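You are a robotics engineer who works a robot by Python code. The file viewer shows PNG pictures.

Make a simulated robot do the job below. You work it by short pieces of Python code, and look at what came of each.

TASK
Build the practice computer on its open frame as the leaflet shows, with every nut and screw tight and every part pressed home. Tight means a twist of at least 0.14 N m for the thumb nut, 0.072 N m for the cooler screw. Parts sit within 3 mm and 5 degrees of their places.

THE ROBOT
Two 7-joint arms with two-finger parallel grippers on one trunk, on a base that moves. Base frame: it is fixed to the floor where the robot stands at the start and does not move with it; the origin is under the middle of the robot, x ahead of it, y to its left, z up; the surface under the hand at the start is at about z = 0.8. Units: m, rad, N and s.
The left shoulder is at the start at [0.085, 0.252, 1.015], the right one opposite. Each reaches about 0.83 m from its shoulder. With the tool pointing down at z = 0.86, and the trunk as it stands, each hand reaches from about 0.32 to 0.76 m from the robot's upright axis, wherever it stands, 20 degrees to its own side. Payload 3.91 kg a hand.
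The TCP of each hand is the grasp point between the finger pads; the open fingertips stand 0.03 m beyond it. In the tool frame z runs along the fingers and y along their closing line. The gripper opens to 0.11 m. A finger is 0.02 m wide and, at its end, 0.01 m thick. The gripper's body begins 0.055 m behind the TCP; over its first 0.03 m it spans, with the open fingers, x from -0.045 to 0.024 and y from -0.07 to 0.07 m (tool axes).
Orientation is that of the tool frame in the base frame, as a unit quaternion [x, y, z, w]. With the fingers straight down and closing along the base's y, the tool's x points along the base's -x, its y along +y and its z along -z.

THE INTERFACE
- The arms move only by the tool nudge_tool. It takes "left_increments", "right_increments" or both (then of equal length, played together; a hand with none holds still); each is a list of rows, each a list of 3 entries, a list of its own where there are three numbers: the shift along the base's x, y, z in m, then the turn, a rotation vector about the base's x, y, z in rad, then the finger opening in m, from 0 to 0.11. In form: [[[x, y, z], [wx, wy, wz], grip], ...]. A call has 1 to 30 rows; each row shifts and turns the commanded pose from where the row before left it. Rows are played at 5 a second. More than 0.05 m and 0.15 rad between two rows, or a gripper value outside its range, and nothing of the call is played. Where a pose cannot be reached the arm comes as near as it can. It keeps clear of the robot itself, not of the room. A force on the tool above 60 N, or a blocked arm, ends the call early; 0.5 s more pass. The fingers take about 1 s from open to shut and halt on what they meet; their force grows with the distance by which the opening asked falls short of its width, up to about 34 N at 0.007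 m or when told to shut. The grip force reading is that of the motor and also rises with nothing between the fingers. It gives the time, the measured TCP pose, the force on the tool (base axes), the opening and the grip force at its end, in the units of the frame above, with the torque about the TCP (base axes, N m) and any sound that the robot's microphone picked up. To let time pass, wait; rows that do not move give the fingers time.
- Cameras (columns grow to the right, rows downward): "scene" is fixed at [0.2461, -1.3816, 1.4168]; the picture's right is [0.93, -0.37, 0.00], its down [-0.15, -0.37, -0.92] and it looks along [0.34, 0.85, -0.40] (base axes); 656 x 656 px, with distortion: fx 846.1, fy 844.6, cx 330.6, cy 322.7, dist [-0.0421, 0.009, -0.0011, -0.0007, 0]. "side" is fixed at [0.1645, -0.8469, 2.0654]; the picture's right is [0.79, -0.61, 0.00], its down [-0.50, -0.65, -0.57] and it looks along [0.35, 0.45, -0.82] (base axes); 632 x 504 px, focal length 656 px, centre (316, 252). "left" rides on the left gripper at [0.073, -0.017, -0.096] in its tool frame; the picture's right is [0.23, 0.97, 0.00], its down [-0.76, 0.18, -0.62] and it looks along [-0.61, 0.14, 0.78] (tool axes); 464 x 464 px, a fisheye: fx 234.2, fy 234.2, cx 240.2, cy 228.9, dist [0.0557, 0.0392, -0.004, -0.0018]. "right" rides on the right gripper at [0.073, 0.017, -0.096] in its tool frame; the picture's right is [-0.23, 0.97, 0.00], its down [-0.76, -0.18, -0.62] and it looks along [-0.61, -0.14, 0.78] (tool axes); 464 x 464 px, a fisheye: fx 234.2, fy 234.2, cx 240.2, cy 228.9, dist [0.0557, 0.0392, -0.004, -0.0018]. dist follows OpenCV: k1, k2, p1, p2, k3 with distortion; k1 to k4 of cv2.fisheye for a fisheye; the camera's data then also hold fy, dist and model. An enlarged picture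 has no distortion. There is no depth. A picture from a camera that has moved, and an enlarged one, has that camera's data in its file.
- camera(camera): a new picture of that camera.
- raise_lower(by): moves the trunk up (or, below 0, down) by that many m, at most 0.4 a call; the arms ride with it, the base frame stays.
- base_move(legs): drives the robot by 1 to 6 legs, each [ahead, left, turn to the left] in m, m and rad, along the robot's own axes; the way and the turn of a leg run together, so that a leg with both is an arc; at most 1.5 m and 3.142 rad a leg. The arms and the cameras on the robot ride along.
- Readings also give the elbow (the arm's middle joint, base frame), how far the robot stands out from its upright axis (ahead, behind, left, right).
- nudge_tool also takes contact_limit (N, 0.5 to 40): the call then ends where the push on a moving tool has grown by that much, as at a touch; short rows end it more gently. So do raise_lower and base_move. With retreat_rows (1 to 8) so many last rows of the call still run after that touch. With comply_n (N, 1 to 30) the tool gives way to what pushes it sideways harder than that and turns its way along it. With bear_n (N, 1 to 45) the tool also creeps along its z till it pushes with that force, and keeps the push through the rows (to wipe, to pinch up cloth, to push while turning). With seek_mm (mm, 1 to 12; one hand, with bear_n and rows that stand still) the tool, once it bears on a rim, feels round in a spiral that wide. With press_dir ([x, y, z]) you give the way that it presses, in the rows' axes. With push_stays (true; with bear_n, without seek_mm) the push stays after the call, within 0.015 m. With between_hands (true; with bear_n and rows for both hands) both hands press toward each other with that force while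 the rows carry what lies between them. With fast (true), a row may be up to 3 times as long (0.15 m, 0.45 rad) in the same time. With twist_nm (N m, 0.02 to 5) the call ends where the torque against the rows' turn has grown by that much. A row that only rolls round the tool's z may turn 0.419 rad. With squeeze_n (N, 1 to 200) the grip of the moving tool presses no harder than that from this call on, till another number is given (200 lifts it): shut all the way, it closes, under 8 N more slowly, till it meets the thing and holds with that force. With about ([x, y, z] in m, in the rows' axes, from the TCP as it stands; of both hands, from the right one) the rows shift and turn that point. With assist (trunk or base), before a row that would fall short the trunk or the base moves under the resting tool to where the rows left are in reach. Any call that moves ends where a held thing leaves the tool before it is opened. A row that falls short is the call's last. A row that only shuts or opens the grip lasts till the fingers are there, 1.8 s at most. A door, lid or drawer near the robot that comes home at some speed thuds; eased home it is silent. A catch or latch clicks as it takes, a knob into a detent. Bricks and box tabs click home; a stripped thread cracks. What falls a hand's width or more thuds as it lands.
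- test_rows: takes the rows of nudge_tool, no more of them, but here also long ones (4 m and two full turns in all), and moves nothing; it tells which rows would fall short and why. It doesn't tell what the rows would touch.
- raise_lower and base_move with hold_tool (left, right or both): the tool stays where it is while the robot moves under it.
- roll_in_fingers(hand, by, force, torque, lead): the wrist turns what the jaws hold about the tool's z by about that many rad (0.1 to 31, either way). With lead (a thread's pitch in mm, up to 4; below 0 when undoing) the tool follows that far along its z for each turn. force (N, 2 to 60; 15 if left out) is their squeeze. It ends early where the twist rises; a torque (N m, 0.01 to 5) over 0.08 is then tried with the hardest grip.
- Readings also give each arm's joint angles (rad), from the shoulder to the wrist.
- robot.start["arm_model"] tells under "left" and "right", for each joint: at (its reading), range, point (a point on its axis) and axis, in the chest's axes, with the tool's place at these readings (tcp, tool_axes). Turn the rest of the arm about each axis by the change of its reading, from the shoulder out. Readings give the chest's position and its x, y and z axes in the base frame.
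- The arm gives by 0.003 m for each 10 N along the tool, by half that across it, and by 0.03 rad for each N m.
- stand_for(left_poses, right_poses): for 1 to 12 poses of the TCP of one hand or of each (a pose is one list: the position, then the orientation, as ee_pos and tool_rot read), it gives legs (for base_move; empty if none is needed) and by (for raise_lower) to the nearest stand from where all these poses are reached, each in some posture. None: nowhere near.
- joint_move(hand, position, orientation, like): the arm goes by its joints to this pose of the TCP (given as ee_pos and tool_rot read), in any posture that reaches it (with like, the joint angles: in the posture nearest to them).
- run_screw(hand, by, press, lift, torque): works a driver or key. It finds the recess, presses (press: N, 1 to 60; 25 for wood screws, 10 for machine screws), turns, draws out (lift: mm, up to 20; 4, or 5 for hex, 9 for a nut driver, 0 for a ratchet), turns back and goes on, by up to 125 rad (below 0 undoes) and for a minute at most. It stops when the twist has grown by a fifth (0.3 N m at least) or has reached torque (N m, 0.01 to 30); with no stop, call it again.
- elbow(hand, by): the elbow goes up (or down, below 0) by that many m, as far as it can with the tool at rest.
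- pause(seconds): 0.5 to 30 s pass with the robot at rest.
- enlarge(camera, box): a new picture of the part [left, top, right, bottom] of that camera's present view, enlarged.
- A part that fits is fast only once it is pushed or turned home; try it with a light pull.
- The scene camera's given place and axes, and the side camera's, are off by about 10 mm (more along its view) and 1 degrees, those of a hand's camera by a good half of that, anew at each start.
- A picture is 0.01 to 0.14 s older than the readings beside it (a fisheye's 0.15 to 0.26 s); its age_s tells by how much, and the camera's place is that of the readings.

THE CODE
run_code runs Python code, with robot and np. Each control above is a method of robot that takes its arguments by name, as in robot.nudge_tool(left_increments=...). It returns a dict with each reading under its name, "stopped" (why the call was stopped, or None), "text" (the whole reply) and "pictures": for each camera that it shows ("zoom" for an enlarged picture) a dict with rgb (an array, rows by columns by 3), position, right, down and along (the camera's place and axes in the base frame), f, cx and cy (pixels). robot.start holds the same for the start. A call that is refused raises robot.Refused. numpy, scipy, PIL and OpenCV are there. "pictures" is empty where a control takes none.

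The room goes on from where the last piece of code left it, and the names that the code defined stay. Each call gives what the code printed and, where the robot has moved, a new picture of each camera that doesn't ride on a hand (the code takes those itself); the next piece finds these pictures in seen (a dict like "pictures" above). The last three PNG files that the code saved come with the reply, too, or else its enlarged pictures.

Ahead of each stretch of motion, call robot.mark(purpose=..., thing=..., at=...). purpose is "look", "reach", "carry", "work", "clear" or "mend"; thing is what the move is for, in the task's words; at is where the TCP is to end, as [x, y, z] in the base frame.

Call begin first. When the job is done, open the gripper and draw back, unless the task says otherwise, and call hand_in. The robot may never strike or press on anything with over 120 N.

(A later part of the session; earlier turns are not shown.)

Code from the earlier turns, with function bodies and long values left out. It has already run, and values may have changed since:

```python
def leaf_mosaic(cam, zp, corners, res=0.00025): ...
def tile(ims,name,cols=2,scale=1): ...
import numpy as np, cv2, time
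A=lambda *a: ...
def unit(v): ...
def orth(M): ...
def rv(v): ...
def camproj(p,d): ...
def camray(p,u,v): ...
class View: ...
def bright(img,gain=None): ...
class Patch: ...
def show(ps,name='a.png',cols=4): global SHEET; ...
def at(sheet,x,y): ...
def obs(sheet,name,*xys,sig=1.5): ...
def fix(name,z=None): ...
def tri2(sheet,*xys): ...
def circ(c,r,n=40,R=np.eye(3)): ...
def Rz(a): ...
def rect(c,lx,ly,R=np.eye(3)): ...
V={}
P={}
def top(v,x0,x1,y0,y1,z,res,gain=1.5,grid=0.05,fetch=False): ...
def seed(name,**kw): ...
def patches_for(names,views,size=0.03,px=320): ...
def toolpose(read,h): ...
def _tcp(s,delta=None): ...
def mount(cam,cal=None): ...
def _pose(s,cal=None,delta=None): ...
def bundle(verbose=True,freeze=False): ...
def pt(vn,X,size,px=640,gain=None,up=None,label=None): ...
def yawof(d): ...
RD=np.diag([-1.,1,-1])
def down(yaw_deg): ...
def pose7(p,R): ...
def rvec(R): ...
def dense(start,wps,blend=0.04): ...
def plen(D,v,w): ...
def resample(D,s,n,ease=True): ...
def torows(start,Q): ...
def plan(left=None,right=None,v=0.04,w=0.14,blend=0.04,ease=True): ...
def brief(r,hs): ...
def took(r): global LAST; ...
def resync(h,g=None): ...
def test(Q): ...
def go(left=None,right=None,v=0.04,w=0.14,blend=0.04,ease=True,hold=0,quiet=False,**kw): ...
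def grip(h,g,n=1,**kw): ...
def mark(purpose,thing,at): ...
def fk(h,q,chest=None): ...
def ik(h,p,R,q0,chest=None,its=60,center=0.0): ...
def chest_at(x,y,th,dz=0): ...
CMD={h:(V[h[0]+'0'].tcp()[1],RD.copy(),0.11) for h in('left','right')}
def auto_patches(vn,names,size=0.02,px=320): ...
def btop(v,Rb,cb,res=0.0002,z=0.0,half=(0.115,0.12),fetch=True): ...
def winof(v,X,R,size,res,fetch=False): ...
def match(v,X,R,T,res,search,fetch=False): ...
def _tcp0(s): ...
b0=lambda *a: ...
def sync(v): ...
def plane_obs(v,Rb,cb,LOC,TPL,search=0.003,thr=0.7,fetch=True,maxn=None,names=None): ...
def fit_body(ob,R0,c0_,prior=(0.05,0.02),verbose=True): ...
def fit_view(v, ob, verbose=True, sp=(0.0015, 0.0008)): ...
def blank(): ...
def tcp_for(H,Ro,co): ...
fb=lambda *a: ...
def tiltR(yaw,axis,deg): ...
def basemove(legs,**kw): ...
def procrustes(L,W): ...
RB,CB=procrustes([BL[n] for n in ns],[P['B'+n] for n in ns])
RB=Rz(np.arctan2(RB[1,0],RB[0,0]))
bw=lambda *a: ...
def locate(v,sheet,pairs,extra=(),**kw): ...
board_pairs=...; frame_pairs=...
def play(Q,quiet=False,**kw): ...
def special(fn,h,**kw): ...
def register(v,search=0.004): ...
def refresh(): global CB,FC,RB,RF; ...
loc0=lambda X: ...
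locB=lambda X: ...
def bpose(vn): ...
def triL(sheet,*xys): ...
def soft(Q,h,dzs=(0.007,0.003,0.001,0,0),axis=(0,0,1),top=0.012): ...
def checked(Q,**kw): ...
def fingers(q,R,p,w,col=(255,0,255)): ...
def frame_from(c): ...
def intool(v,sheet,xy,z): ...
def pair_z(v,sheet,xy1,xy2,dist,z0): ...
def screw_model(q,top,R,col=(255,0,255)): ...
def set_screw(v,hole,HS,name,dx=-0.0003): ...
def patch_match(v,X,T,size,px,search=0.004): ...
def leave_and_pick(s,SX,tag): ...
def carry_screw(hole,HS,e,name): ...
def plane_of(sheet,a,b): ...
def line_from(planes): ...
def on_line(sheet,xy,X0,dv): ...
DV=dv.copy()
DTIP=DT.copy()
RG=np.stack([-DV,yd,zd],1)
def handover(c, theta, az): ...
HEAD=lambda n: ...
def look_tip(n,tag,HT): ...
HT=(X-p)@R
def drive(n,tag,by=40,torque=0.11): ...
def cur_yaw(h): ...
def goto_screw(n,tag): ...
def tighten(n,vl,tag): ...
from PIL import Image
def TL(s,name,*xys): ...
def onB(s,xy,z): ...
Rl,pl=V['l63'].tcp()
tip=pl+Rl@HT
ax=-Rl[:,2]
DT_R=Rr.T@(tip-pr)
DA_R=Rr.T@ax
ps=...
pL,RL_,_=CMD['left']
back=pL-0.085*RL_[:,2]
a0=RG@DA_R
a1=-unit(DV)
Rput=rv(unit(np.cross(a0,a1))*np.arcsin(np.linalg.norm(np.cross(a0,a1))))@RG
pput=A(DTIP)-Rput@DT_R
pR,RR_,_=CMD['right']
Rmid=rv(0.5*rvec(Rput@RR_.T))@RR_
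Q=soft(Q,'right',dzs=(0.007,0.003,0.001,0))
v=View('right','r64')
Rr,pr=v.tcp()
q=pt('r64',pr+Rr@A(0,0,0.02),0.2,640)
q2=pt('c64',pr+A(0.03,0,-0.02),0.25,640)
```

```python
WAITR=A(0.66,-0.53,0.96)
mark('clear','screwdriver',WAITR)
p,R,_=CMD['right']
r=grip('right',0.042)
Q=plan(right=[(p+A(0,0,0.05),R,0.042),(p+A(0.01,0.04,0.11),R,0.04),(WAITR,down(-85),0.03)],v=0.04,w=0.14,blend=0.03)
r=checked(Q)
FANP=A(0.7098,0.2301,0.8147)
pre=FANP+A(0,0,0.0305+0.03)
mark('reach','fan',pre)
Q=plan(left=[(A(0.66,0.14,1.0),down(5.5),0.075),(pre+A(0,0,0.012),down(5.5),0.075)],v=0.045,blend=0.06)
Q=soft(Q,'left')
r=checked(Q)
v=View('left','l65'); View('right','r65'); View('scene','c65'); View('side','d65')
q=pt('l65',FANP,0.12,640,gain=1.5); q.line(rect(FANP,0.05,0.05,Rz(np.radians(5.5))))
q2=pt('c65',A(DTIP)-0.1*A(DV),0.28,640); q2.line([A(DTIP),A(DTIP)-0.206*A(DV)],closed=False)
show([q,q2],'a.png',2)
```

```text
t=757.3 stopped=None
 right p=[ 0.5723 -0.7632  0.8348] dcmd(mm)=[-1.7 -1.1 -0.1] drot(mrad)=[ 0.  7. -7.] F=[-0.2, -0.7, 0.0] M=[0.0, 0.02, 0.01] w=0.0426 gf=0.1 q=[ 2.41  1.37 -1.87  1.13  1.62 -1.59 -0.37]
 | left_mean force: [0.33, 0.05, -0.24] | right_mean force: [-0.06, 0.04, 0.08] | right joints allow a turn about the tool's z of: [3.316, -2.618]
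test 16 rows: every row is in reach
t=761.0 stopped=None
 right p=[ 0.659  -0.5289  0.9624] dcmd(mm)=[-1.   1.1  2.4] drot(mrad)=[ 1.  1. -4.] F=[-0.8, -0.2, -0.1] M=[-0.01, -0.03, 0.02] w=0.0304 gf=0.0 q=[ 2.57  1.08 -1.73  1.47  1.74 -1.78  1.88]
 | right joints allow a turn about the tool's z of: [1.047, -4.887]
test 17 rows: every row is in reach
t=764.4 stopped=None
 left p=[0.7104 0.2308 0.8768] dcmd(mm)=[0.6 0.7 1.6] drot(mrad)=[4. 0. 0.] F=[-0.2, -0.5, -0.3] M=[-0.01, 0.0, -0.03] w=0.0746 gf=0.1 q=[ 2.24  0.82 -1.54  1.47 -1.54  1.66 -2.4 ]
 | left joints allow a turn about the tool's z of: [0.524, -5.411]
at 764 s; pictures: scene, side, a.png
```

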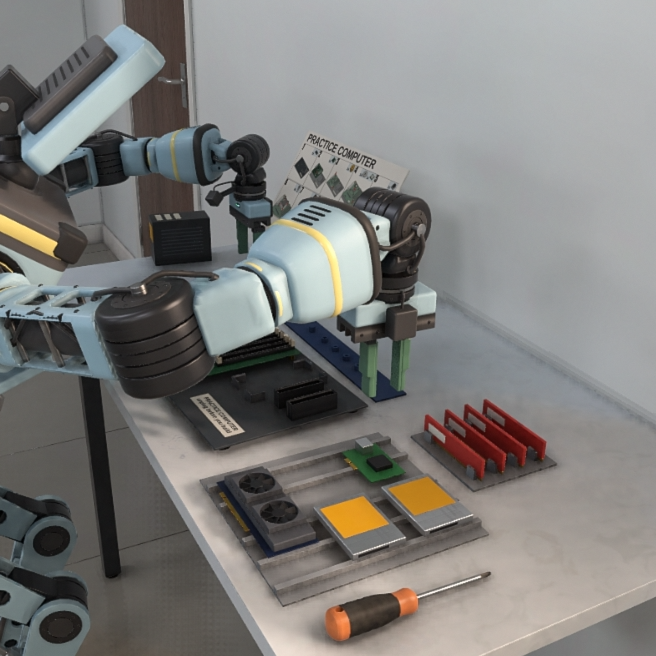

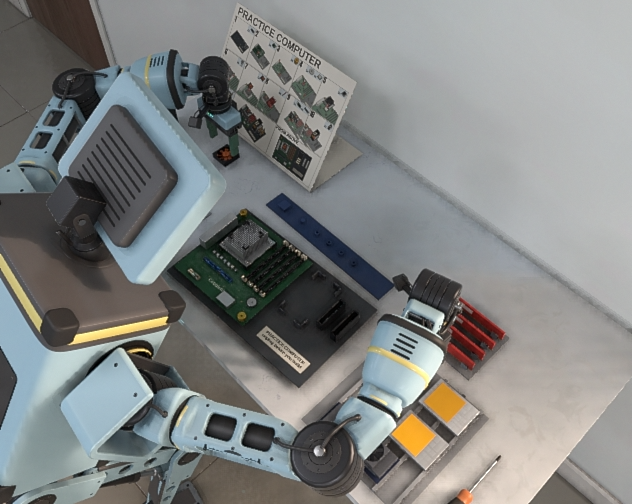

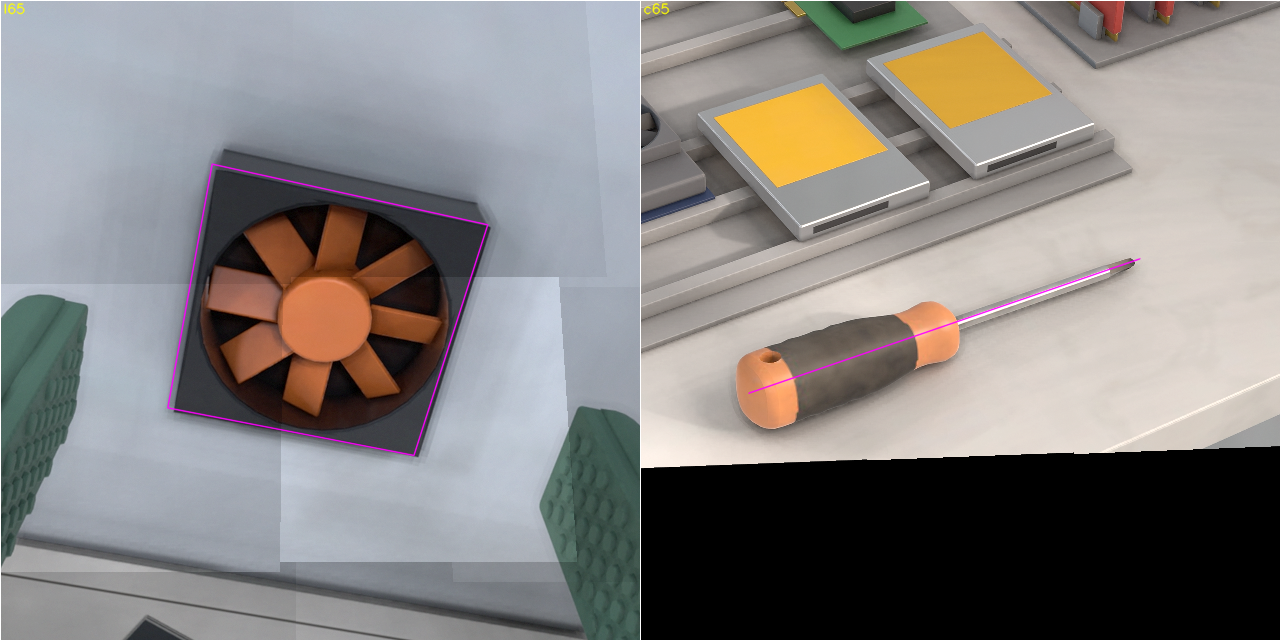

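```python
C=np.array([at('a',*xy)[0].onz(*at('a',*xy)[1:],0.8147) for xy in [(215,168),(490,228),(420,457),(174,411)]])
print(C,np.linalg.norm(C-np.roll(C,1,0),axis=1))
fc=C.mean(0); e=(C[0]-C[1])+(C[3]-C[2]); e2=(C[3]-C[0])+(C[2]-C[1])
yaw1=np.degrees(np.arctan2(-e[0],e[1])) if e[1]>0 else np.degrees(np.arctan2(e[0],-e[1])); yaw2=np.degrees(np.arctan2(e2[1],e2[0])); print(fc,yaw1,yaw2)
Rl,pl=V['l65'].tcp(); print(pl,pl-CMD['left'][0])
fy=(yaw1+yaw2)/2
T=A(fc[0],fc[1],0.8342)-A(*(pl-CMD['left'][0])[:2],0)*0.7
mark('reach','fan',T)
Q=soft(plan(left=[(T+A(0,0,0.012),down(fy),0.068)],v=0.02),'left',dzs=(0.006,0.002,0,0))
r=play(Q)
v=View('left','l66'); Rl,pl=v.tcp(); print(pl)
q=pt('l66',fc,0.10,640,gain=1.5); q.line(rect(fc,0.05,0.05,Rz(np.radians(fy)))); show([q],'a.png',1)
```

```text
[[0.6879 0.2036 0.8147]
 [0.683  0.2533 0.8147]
 [0.7323 0.2588 0.8147]
 [0.7375 0.2091 0.8147]] [0.0499 0.05   0.0496 0.05  ]
[0.7102 0.2312 0.8147] 5.739811498605816 6.331831536334097
[0.7104 0.2309 0.8766] [0.0006 0.0008 0.0014]
t=765.7 stopped=None
 left p=[0.709  0.229  0.8349] dcmd(mm)=[-0.8 -1.6  0.7] drot(mrad)=[ 4. -2.  3.] F=[-0.7, -0.6, 0.5] M=[0.0, 0.04, -0.03] w=0.0686 gf=0.1 q=[ 2.18  0.83 -1.55  1.49 -1.57  1.6  -2.38]
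 | left joints allow a turn about the tool's z of: [0.524, -5.236]
[0.7094 0.2284 0.8343]
at 766 s; pictures: scene, side, a.png
```

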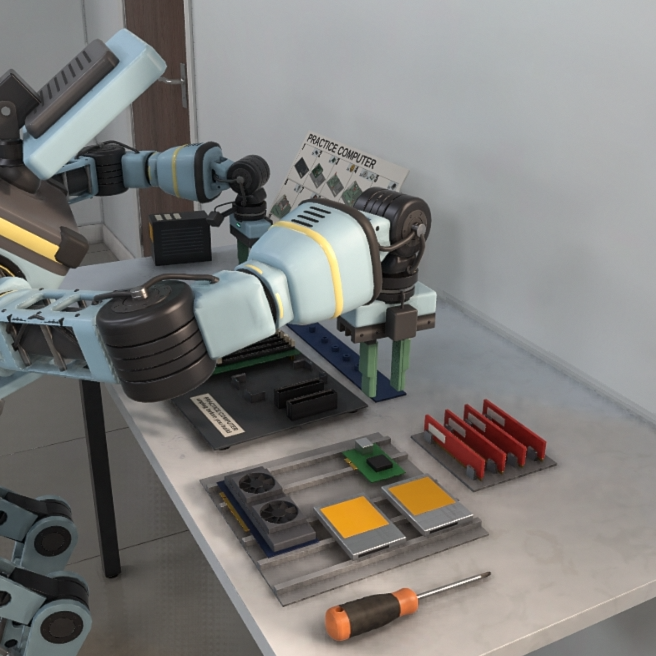

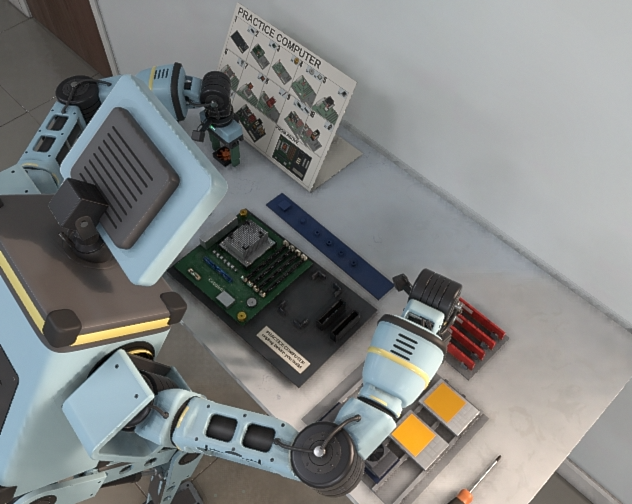

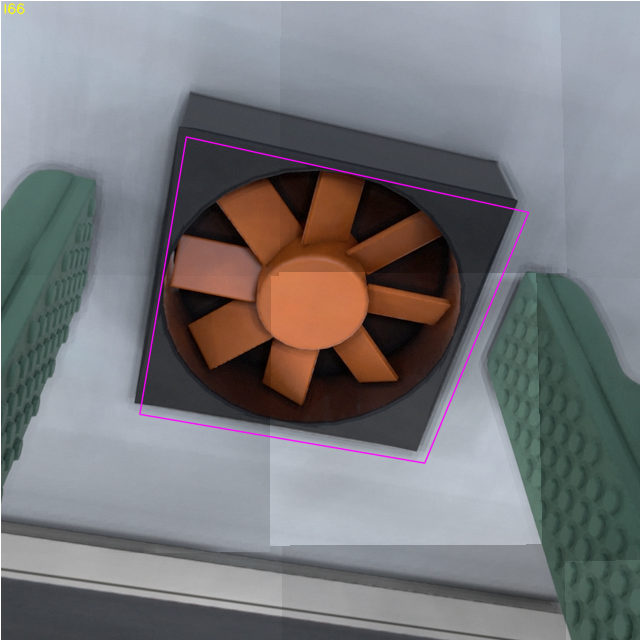

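```python
r=grip('left',0.0,squeeze_n=200)
p,R,_=CMD['left']
FANT=bw(0.04035,0.02775,0.04325)   # fan underside centre when seated
Rt=RB@RD if np.allclose(down(0),RD) else down(9.24)
print(FANT,np.round(Rt,3))
hov=FANT+A(0,0,0.0345+0.016)
mark('carry','fan',FANT+A(0,0,0.0345))
Q=plan(left=[(p+A(0,0,0.05),R,0.0),(A(0.66,0.10,0.95),Rt,0.0),(hov+A(0.003,0.02,0.03),Rt,0.0),(hov+A(0,0,0.012),Rt,0.0)],v=0.04,blend=0.035)
Q=soft(Q,'left',dzs=(0.007,0.003,0.001,0,0,0))
r=checked(Q)
v=View('left','l67'); fit_view(v,board_pairs(v)+frame_pairs(v)); Rl,pl=v.tcp()
q=pt('l67',pl+Rl@A(0,0,0.03),0.09,900,gain=1.5); show([q],'a.png',1)
```

```text
t=766.8 stopped=None
 left p=[0.7089 0.2291 0.835 ] dcmd(mm)=[-0.9 -1.5  0.8] drot(mrad)=[ 4. -2.  3.] F=[-0.1, 0.2, -0.2] M=[0.01, 0.02, 0.0] w=0.0488 gf=34.2 q=[ 2.18  0.83 -1.55  1.49 -1.57  1.6  -2.38]
 | left_mean force: [0.38, 0.55, -0.11] | right_mean force: [0.06, 0.42, -0.05] | left joints allow a turn about the tool's z of: [0.524, -5.236]
[ 0.5823 -0.0574  0.8691] [[-0.987 -0.16   0.   ]
 [-0.16   0.987  0.   ]
 [ 0.     0.    -1.   ]]
test 18 rows: every row is in reach
t=770.5 stopped=None
 left p=[ 0.5813 -0.0594  0.9191] dcmd(mm)=[-1.  -2.  -0.5] drot(mrad)=[ 2. -2.  1.] F=[-0.1, -0.1, -0.6] M=[-0.04, 0.0, 0.01] w=0.0488 gf=34.0 q=[ 2.34  0.31 -1.48  1.77 -1.4   1.68 -1.51]
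 | left_mean force: [0.09, -0.06, -0.51] | right_mean force: [-0.15, -0.4, -0.27] | left joints allow a turn about the tool's z of: [1.396, -4.712]
l67 n 24 median mm 0.02 out 0 delta [-0.1  0.1  0.3  0.2  0.   0.7] tcp [ 0.5817 -0.0588  0.9196] err vs cmd [-0.63 -1.43  0.01] [ 2.8 -1.1  0.9]
at 771 s; pictures: scene, side, a.png
```

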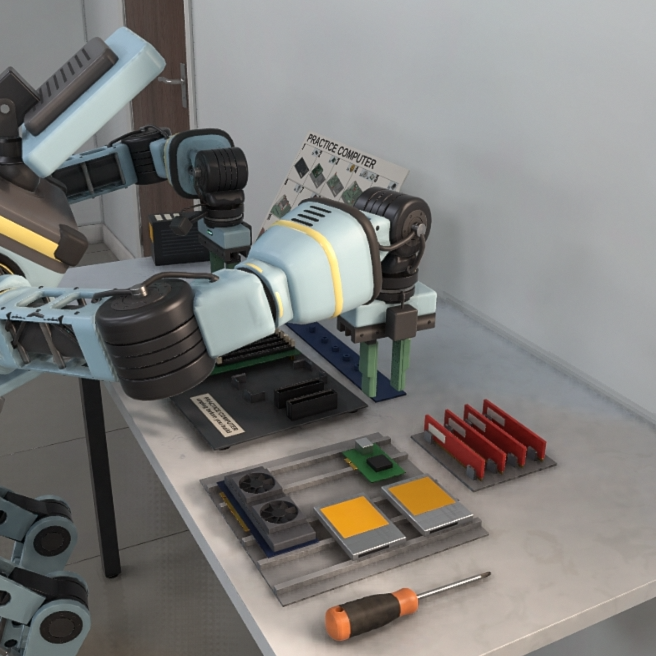

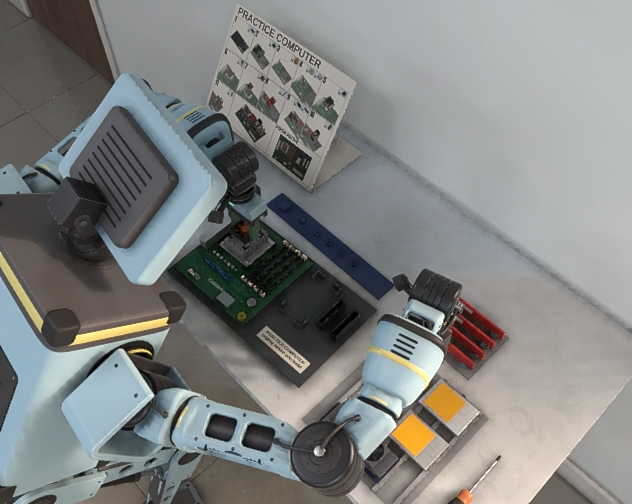

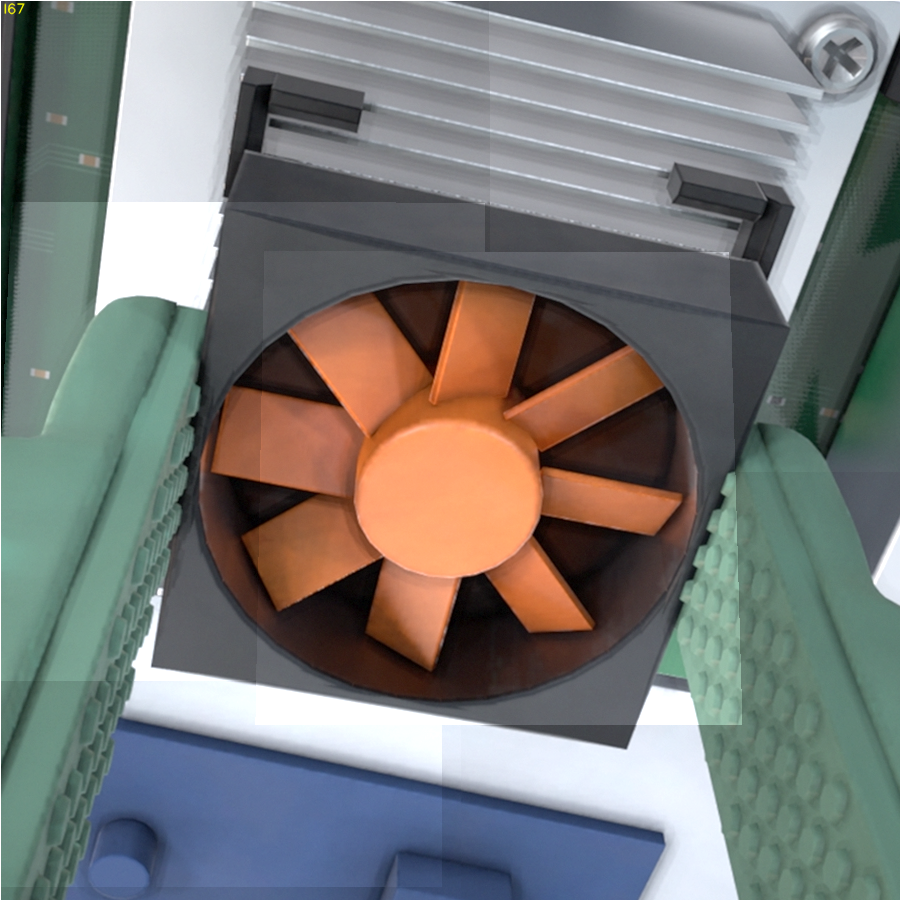

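```python
from scipy.optimize import least_squares
def ray(sheet,xy):
    q,u,w=at(sheet,*xy); return q.world(u,w)
def pnp(rays,model,R0,t0,extra0=(),prior=(0.1,0.02),verbose=True):
    # model: function(extra)->Nx3 or array
    mf=model if callable(model) else (lambda e: A(model))
    def res(x):
        R=rv(x[:3])@R0; X=mf(x[6:])@R.T+t0+x[3:6]
        out=[]
        for (o,d),Xi in zip(rays,X):
            e=Xi-o; out+=list((e-d*(e@d))/0.0001)
        return np.r_[out,x[:3]/prior[0],x[3:6]/prior[1]]
    s=least_squares(res,np.r_[np.zeros(6),extra0],x_scale=np.r_[[0.01]*3,[0.001]*(3+len(extra0))])
    R=rv(s.x[:3])@R0; t=t0+s.x[3:6]
    if verbose: print('resid mm',np.round(np.linalg.norm(s.fun[:-6].reshape(-1,3),axis=1)*0.1,2),'extra',np.round(s.x[6:],4))
    return R,t,s.x[6:]
rays=[ray('a',xy) for xy in [(225,207),(790,325),(627,748),(152,666),(246,152),(758,262)]]
s=0.025
mdl=lambda e: np.array([(-s,-s,0),(-s,s,0),(s,s,0),(s,-s,0),(-s,-s,-e[0]),(-s,s,-e[0])])
Rf,tf,e=pnp(rays,mdl,RB,pl+Rl@A(0,0,0.02),extra0=[0.015])
print('top centre local',(tf-CB)@RB*1000,'rot vs board',rvec(RB.T@Rf)*1000,'in tool',Rl.T@(tf-pl))
bot=tf-Rf[:,2]*e[0]; print('bottom local',(bot-CB)@RB*1000)
for xy in [(246,68),(792,203)]: print(onB('a',xy,0.0491))
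```

```text
resid mm [0.06 0.08 0.08 0.02 0.09 0.06] extra [0.0144]
top centre local [40.2364 26.5355 73.3366] rot vs board [-1.3669 -6.5046  2.0847] in tool [-0.0007  0.      0.0204]
bottom local [40.3302 26.5159 58.9207]
[10.6 -0.4 49.1]
[11.8 55.9 49.1]
at 771 s; pictures: none, as the robot has not moved
```

```python
p,R,_=CMD['left']
d=FANT-bot; print(d)
R2=rv(-RB@rvec(RB.T@Rf)*0.6)@R
T=p+d
mark('carry','fan',T)
Q={'left':[(T+A(0,0,dz),R2,0.0) for dz in (0.012,0.009,0.0075,0.0075)]}
r=play(Q)
Q={'left':[(T+A(0,0,dz),R2,0.0) for dz in (0.0055,0.0035,0.0015,0.0,-0.0015,-0.003)]}
r=play(Q,contact_limit=4.0); print(r['text'][-300:])
v=View('left','l68'); fit_view(v,board_pairs(v)+frame_pairs(v)); Rl2,pl2=v.tcp()
bot2=pl2+Rl2@Rl.T@(bot-pl); print('bottom local',(bot2-CB)@RB*1000)
q=pt('l68',pl2+Rl2@A(0,0,0.03),0.09,700,gain=1.5); show([q],'a.png',1)
```

```text
[-0.0002  0.0012 -0.0157]
t=771.6 stopped=None
 left p=[ 0.5802 -0.0573  0.9107] dcmd(mm)=[-2.  -1.1 -0.7] drot(mrad)=[ 2. -6.  3.] F=[-0.5, -0.2, -0.5] M=[0.01, -0.01, 0.01] w=0.0488 gf=33.8 q=[ 2.32  0.32 -1.49  1.78 -1.41  1.66 -1.51]
 | left joints allow a turn about the tool's z of: [1.396, -4.712]
t=773.4 stopped=stopped in row 6 (left hand): the force on the tool changed by as much as was asked; the commanded pose now lies on the row's line, as far along as the tool got
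 left p=[ 0.5816 -0.0571  0.9043] dcmd(mm)=[-0.6 -0.9 -0.2] drot(mrad)=[ 4. -4.  3.] F=[-3.4, 0.9, -2.5] M=[0.06, 0.0, 0.04] w=0.0488 gf=34.0 q=[ 2.31  0.32 -1.5   1.78 -1.42  1.66 -1.51]
 | left joints allow a turn about the tool's z of: [1.396, -4.712] | heard: snap | stopped in row 6 (left hand): the force on the tool changed by as much as was asked; the commanded pose now lies on the row's line, as far along as the tool got
8]
chest position: [0.1845, -0.0837, 1.0294]
chest axes: [[0.822, -0.0001, -0.5694], [0.0, 1.0, -0.0001], [0.5694, 0.0, 0.822]]
heard: snap
stopped in row 6 (left hand): the force on the tool changed by as much as was asked; the commanded pose now lies on the row's line, as far along as the tool got
l68 n 23 median mm 0.03 out 0 delta [ 0.   0.3  0.  -0.4 -0.4  0.4] tcp [ 0.5816 -0.0575  0.9045] err vs cmd [-0.52 -1.29 -0.07] [ 3.8 -3.9  1.8]
bottom local [40.4507 27.9219 43.8112]
at 773 s; pictures: scene, side, a.png
```

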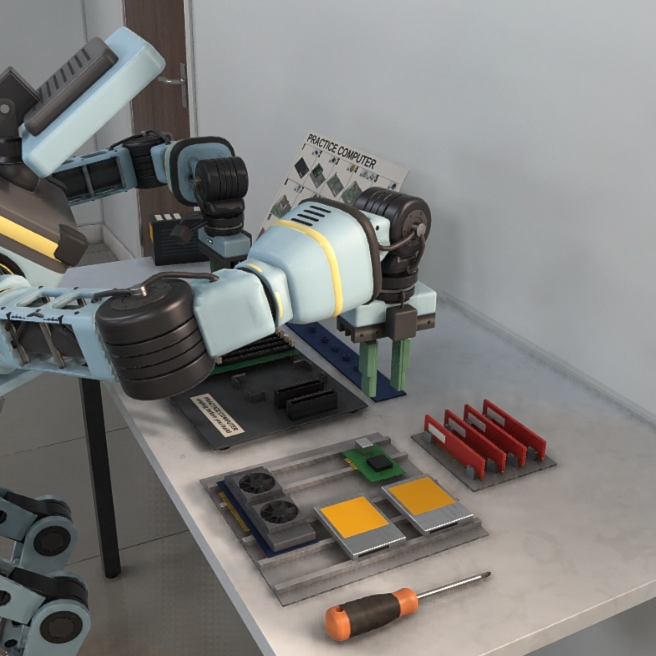

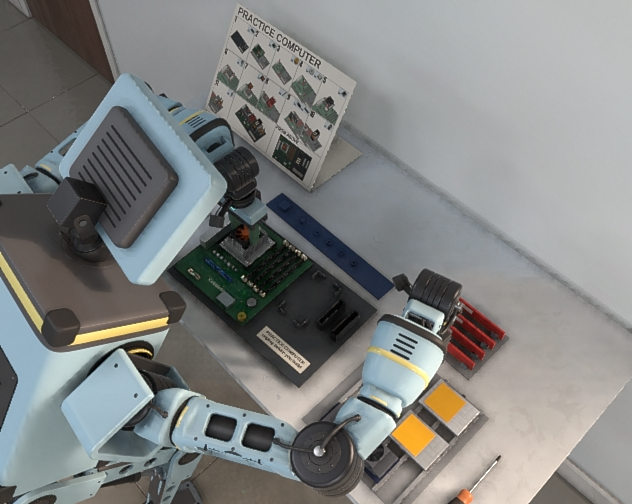

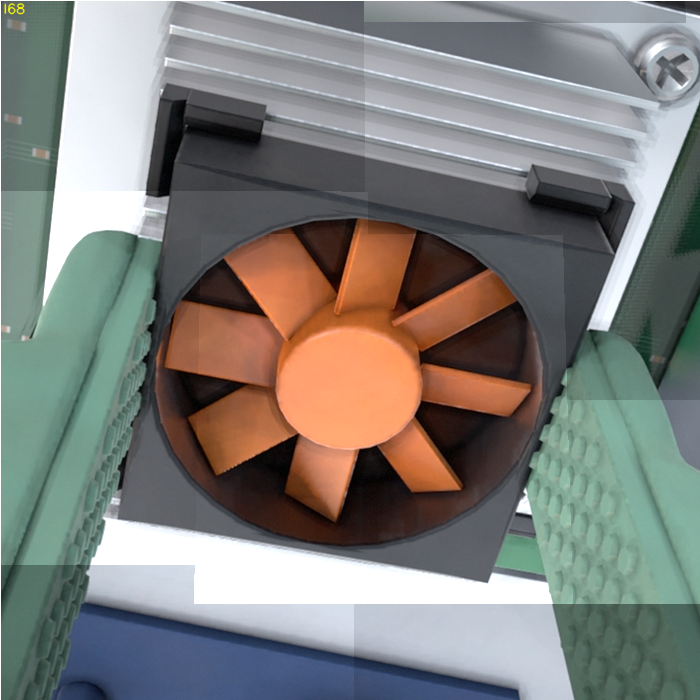

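```python
p,R,_=CMD['left']
WAITL=A(0.53,0.13,1.0)
mark('clear','fan',WAITL)
r=grip('left',0.066)
r=checked(plan(left=[(p+A(0,0,0.05),R,0.066),(WAITL,R,0.066)],v=0.04,blend=0.03))
v=View('left','l69'); fit_view(v,board_pairs(v)+frame_pairs(v))
vr=View('right','r69'); View('scene','c69'); View('side','d69')
try: fit_view(vr,board_pairs(vr)+frame_pairs(vr))
except Exception as e: print(e)
RK=A(0.82,-0.52,0.82)
ps=[pt('l69',FANT,0.12,640),pt('r69',RK,0.2,640,up=A(0,0,1)),pt('c69',RK,0.22,640),pt('d69',RK,0.22,640)]
show(ps,'a.png',2)
Image.fromarray(robot.camera(camera='right')['pictures']['right']['rgb']).resize((928,928)).save('b.png')
```

```text
t=774.0 stopped=None
 left p=[ 0.5815 -0.0576  0.9053] dcmd(mm)=[-0.7 -1.4  0.8] drot(mrad)=[ 4. -6.  3.] F=[0.6, 0.3, 0.0] M=[0.0, 0.02, 0.01] w=0.0660 gf=0.0 q=[ 2.31  0.32 -1.5   1.78 -1.42  1.66 -1.51]
 | left_mean force: [-1.17, 0.45, -0.55] | right_mean force: [-0.05, 0.01, -0.09] | left joints allow a turn about the tool's z of: [1.396, -4.712]
test 8 rows: every row is in reach
t=776.1 stopped=None
 left p=[0.5283 0.1276 0.998 ] dcmd(mm)=[-1.7 -2.4 -2. ] drot(mrad)=[-1.  0.  1.] F=[-0.6, 0.6, -0.3] M=[-0.01, -0.02, 0.01] w=0.0660 gf=0.1 q=[ 2.5   0.87 -1.39  2.09 -1.16  1.83 -1.68]
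 | left joints allow a turn about the tool's z of: [1.396, -4.712]
l69 n 26 median mm 0.03 out 0 delta [-1.2 -0.6  1.4  1.1 -0.4  0.7] tcp [0.5304 0.1266 0.9981] err vs cmd [ 0.41 -3.35 -1.89] [-0.5 -1.   2.5]
r69 n 2 median mm 0.06 out 0 delta [-0.2  0.2  0.4 -0.8 -0.4  0. ] tcp [ 0.6582 -0.5293  0.9617] err vs cmd [-1.84  0.68  1.73] [ 1.6  1.  -0.7]
at 776 s; pictures: scene, side, a.png, b.png
```

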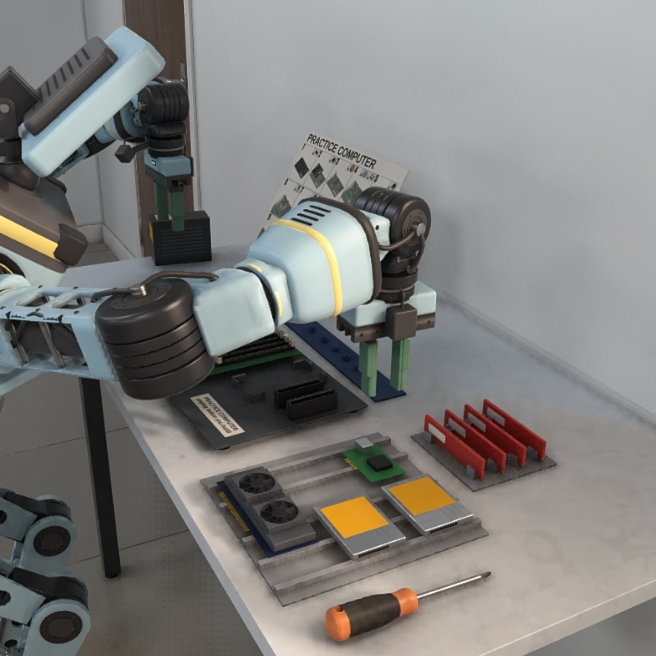

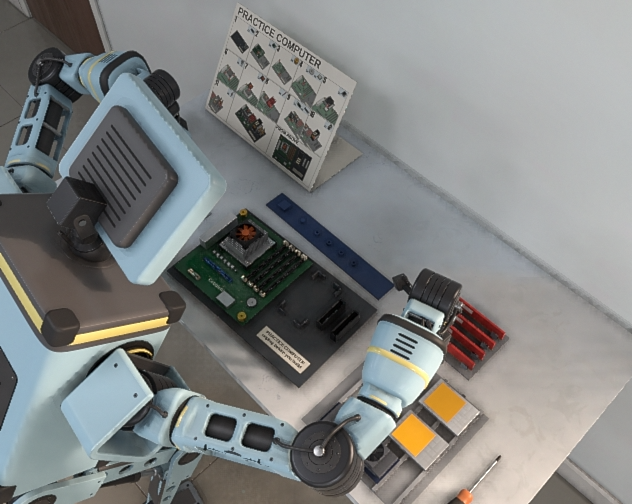

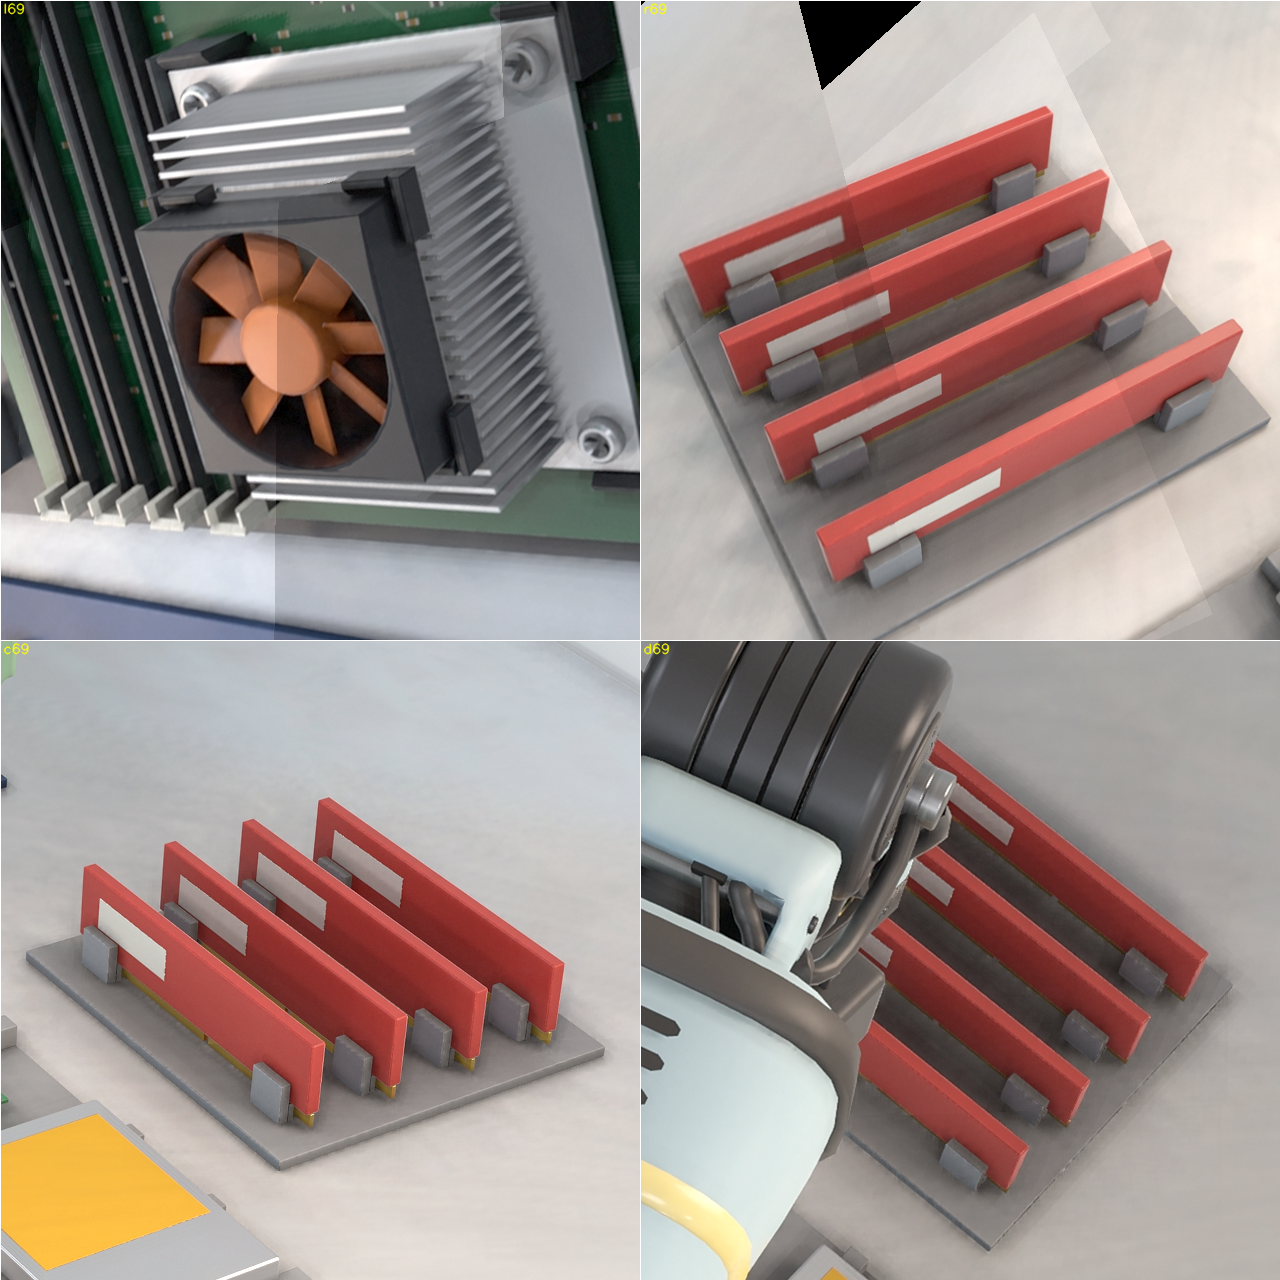

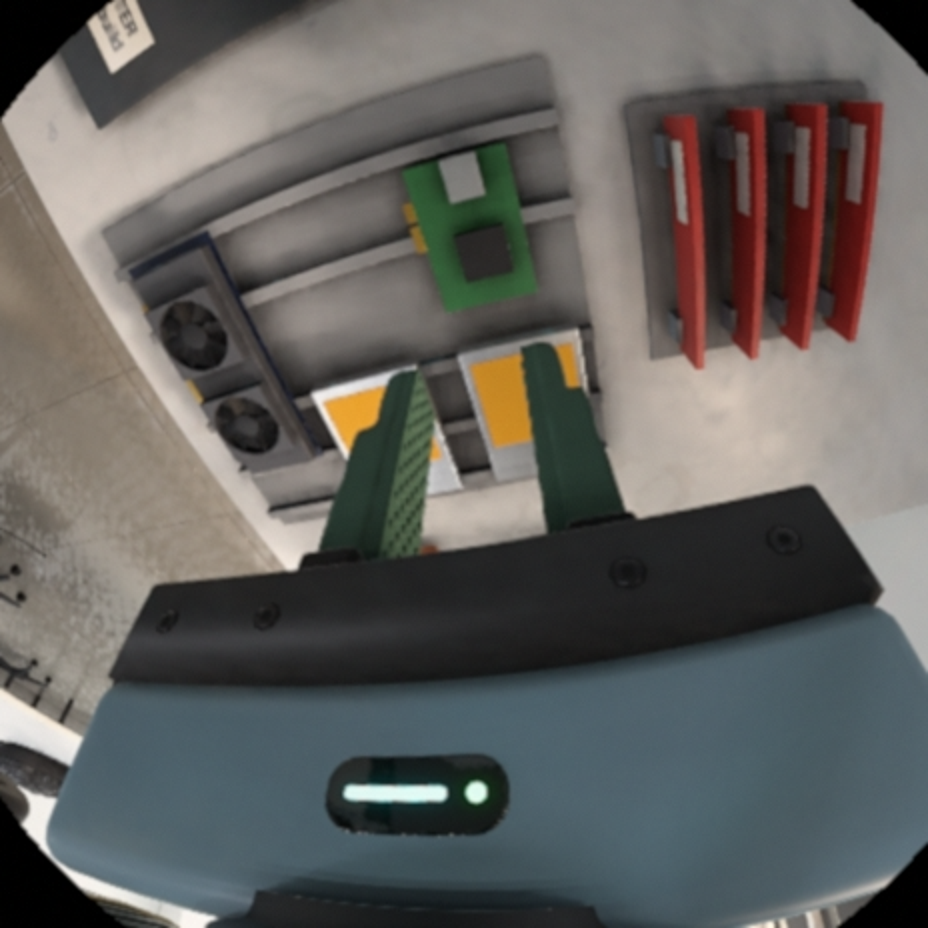

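```python
V['r69'].mosaic([0,0,464,300])
U=A(0,0,1)
ps=[pt('r69',A(0.81,-0.45,0.825),0.15,720,up=U),pt('r69',A(0.825,-0.58,0.825),0.15,720,up=U),pt('c69',A(0.81,-0.45,0.825),0.15,720),pt('c69',A(0.825,-0.58,0.825),0.15,720)]
show(ps,'a.png',2)
```

```text
at 776 s; pictures: a.png
```

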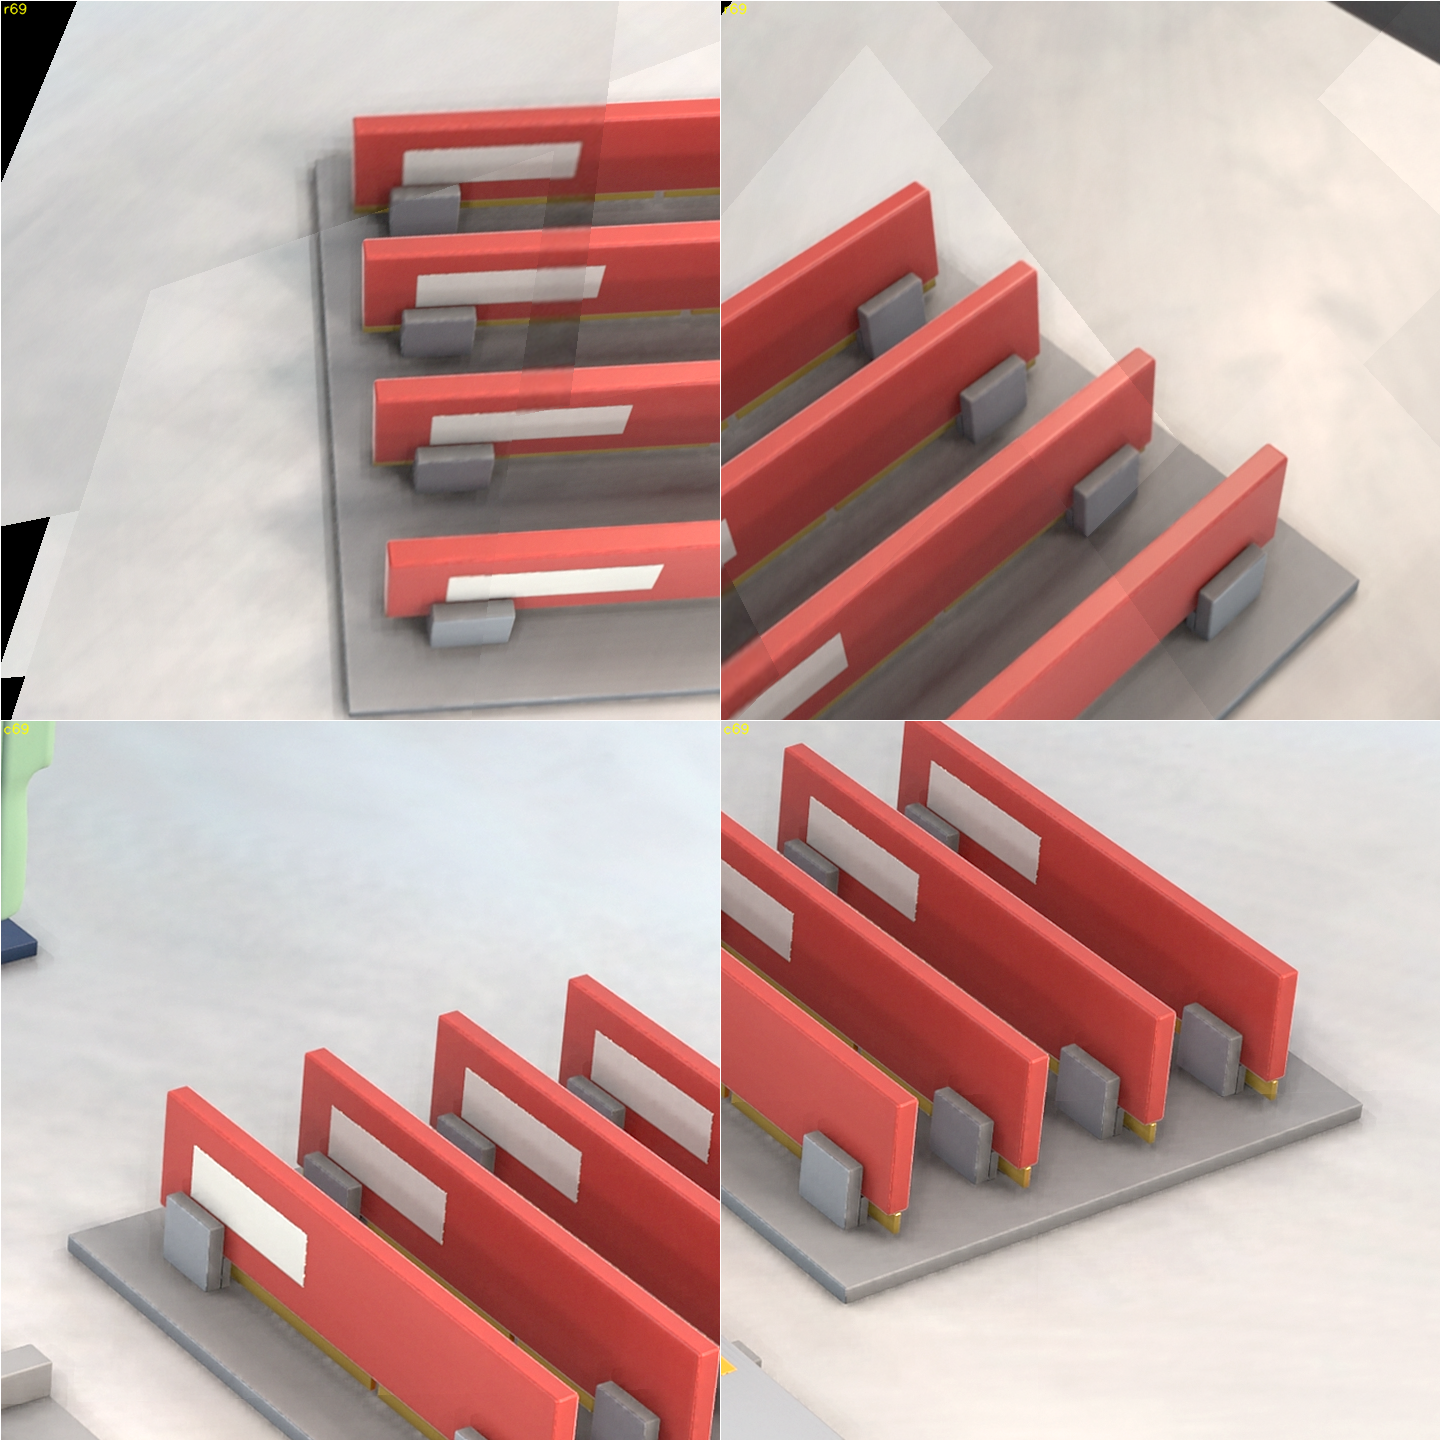

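```python
E1=[tri2('a',a,b) for a,b in zip([(389,540),(375,379),(364,239),(354,118)],[(186,1086),(323,1048),(456,1010),(586,975)])]
E2=[tri2('a',a,b) for a,b in zip([(1269,444),(1139,347),(1022,260),(917,181)],[(917,1101),(1048,1055),(1175,1012),(1297,970)])]
E3=[tri2('a',a,b) for a,b in zip([(1287,457),(1155,358),(1037,270),(930,189)],[(899,1107),(1030,1061),(1158,1017),(1281,975)])]
STK=[]
for a,b,c in zip(E1,E2,E3):
    e=unit((a-b)*A(1,1,0)); n=A(e[1],-e[0],0); th=(b-c)@n
    print('len',np.linalg.norm(a-b),'yaw',np.degrees(np.arctan2(e[1],e[0])),'thick',th)
    STK.append(((a+b)/2-n*0.0028,np.degrees(np.arctan2(e[1],e[0]))))
print(STK)
c,yw=STK[0]; e=A(np.cos(np.radians(yw)),np.sin(np.radians(yw)),0); n=A(e[1],-e[0],0)
for nm,xy,off in [('gold bottom',(897,1233),-0.0007),('red bottom',(893,1215),-0.0028),('notch',(374,1388),-0.0007),('gold top end',(896,1213),-0.0007)]:
    q,u,w=at('a',*xy); X=q.onplane(u,w,c+n*off,n); print(nm,'along',(X-c)@e,'z',X[2]-c[2],X[2])
```

```text
(array([ 0.7646, -0.4573,  0.8371]), [0.1, 0.1])
(array([ 0.7985, -0.4534,  0.8369]), [0.1, 0.1])
(array([ 0.8322, -0.4498,  0.8371]), [0.1, 0.1])
(array([ 0.866 , -0.4462,  0.8366]), [0.2, 0.2])
(array([ 0.7788, -0.5887,  0.8368]), [0.0, 0.0])
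(array([ 0.8125, -0.585 ,  0.8371]), [0.1, 0.1])
(array([ 0.8463, -0.5813,  0.8371]), [0.2, 0.2])
(array([ 0.8798, -0.5777,  0.8372]), [0.2, 0.2])
(array([ 0.7743, -0.5892,  0.8369]), [0.0, 0.0])
(array([ 0.808 , -0.5854,  0.8372]), [0.1, 0.1])
(array([ 0.8417, -0.5818,  0.8373]), [0.1, 0.1])
(array([ 0.8754, -0.5783,  0.8375]), [0.0, 0.0])
len 0.13223403199588446 yaw 96.13805164585251 thick 0.004469887169819691
len 0.13229738535208452 yaw 96.04804726303985 thick 0.004507192520529044
len 0.13223221374395225 yaw 96.12626075641602 thick 0.004593917180636419
len 0.13224756532115914 yaw 96.02952851236314 thick 0.004432217874383091
[(array([ 0.7689, -0.5233,  0.837 ]), np.float64(96.13805164585251)), (array([ 0.8027, -0.5195,  0.837 ]), np.float64(96.04804726303985)), (array([ 0.8364, -0.5159,  0.8371]), np.float64(96.12626075641602)), (array([ 0.8701, -0.5123,  0.8369]), np.float64(96.02952851236314))]
gold bottom along -0.06805758648922758 z -0.02992549537229383 0.8070433828859234
red bottom along -0.06874799568635004 z -0.02439813458133855 0.8125707436768786
notch along -0.00860098907187221 z -0.029565715715585084 0.8074031625426321
gold top end along -0.0671362977797405 z -0.02554691443779744 0.8114219638204198
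at 776 s; pictures: none, as the robot has not moved
```

```python
NC=A(0.66,-0.51,0.812); GP=A(0.495,-0.56,0.82)
ps=[pt('r69',NC,0.13,720,up=A(1,0,0)),pt('c69',NC,0.13,720),pt('r5',NC,0.13,720,up=U),pt('d69',NC,0.13,720)]
show(ps,'a.png',2)
ps=[pt('r69',GP,0.22,720,up=U),pt('c69',GP,0.22,720),pt('r5',GP,0.22,720,up=U),pt('d69',GP,0.22,720)]
show(ps,'b.png',2)
```

```text
at 776 s; pictures: a.png, b.png
```

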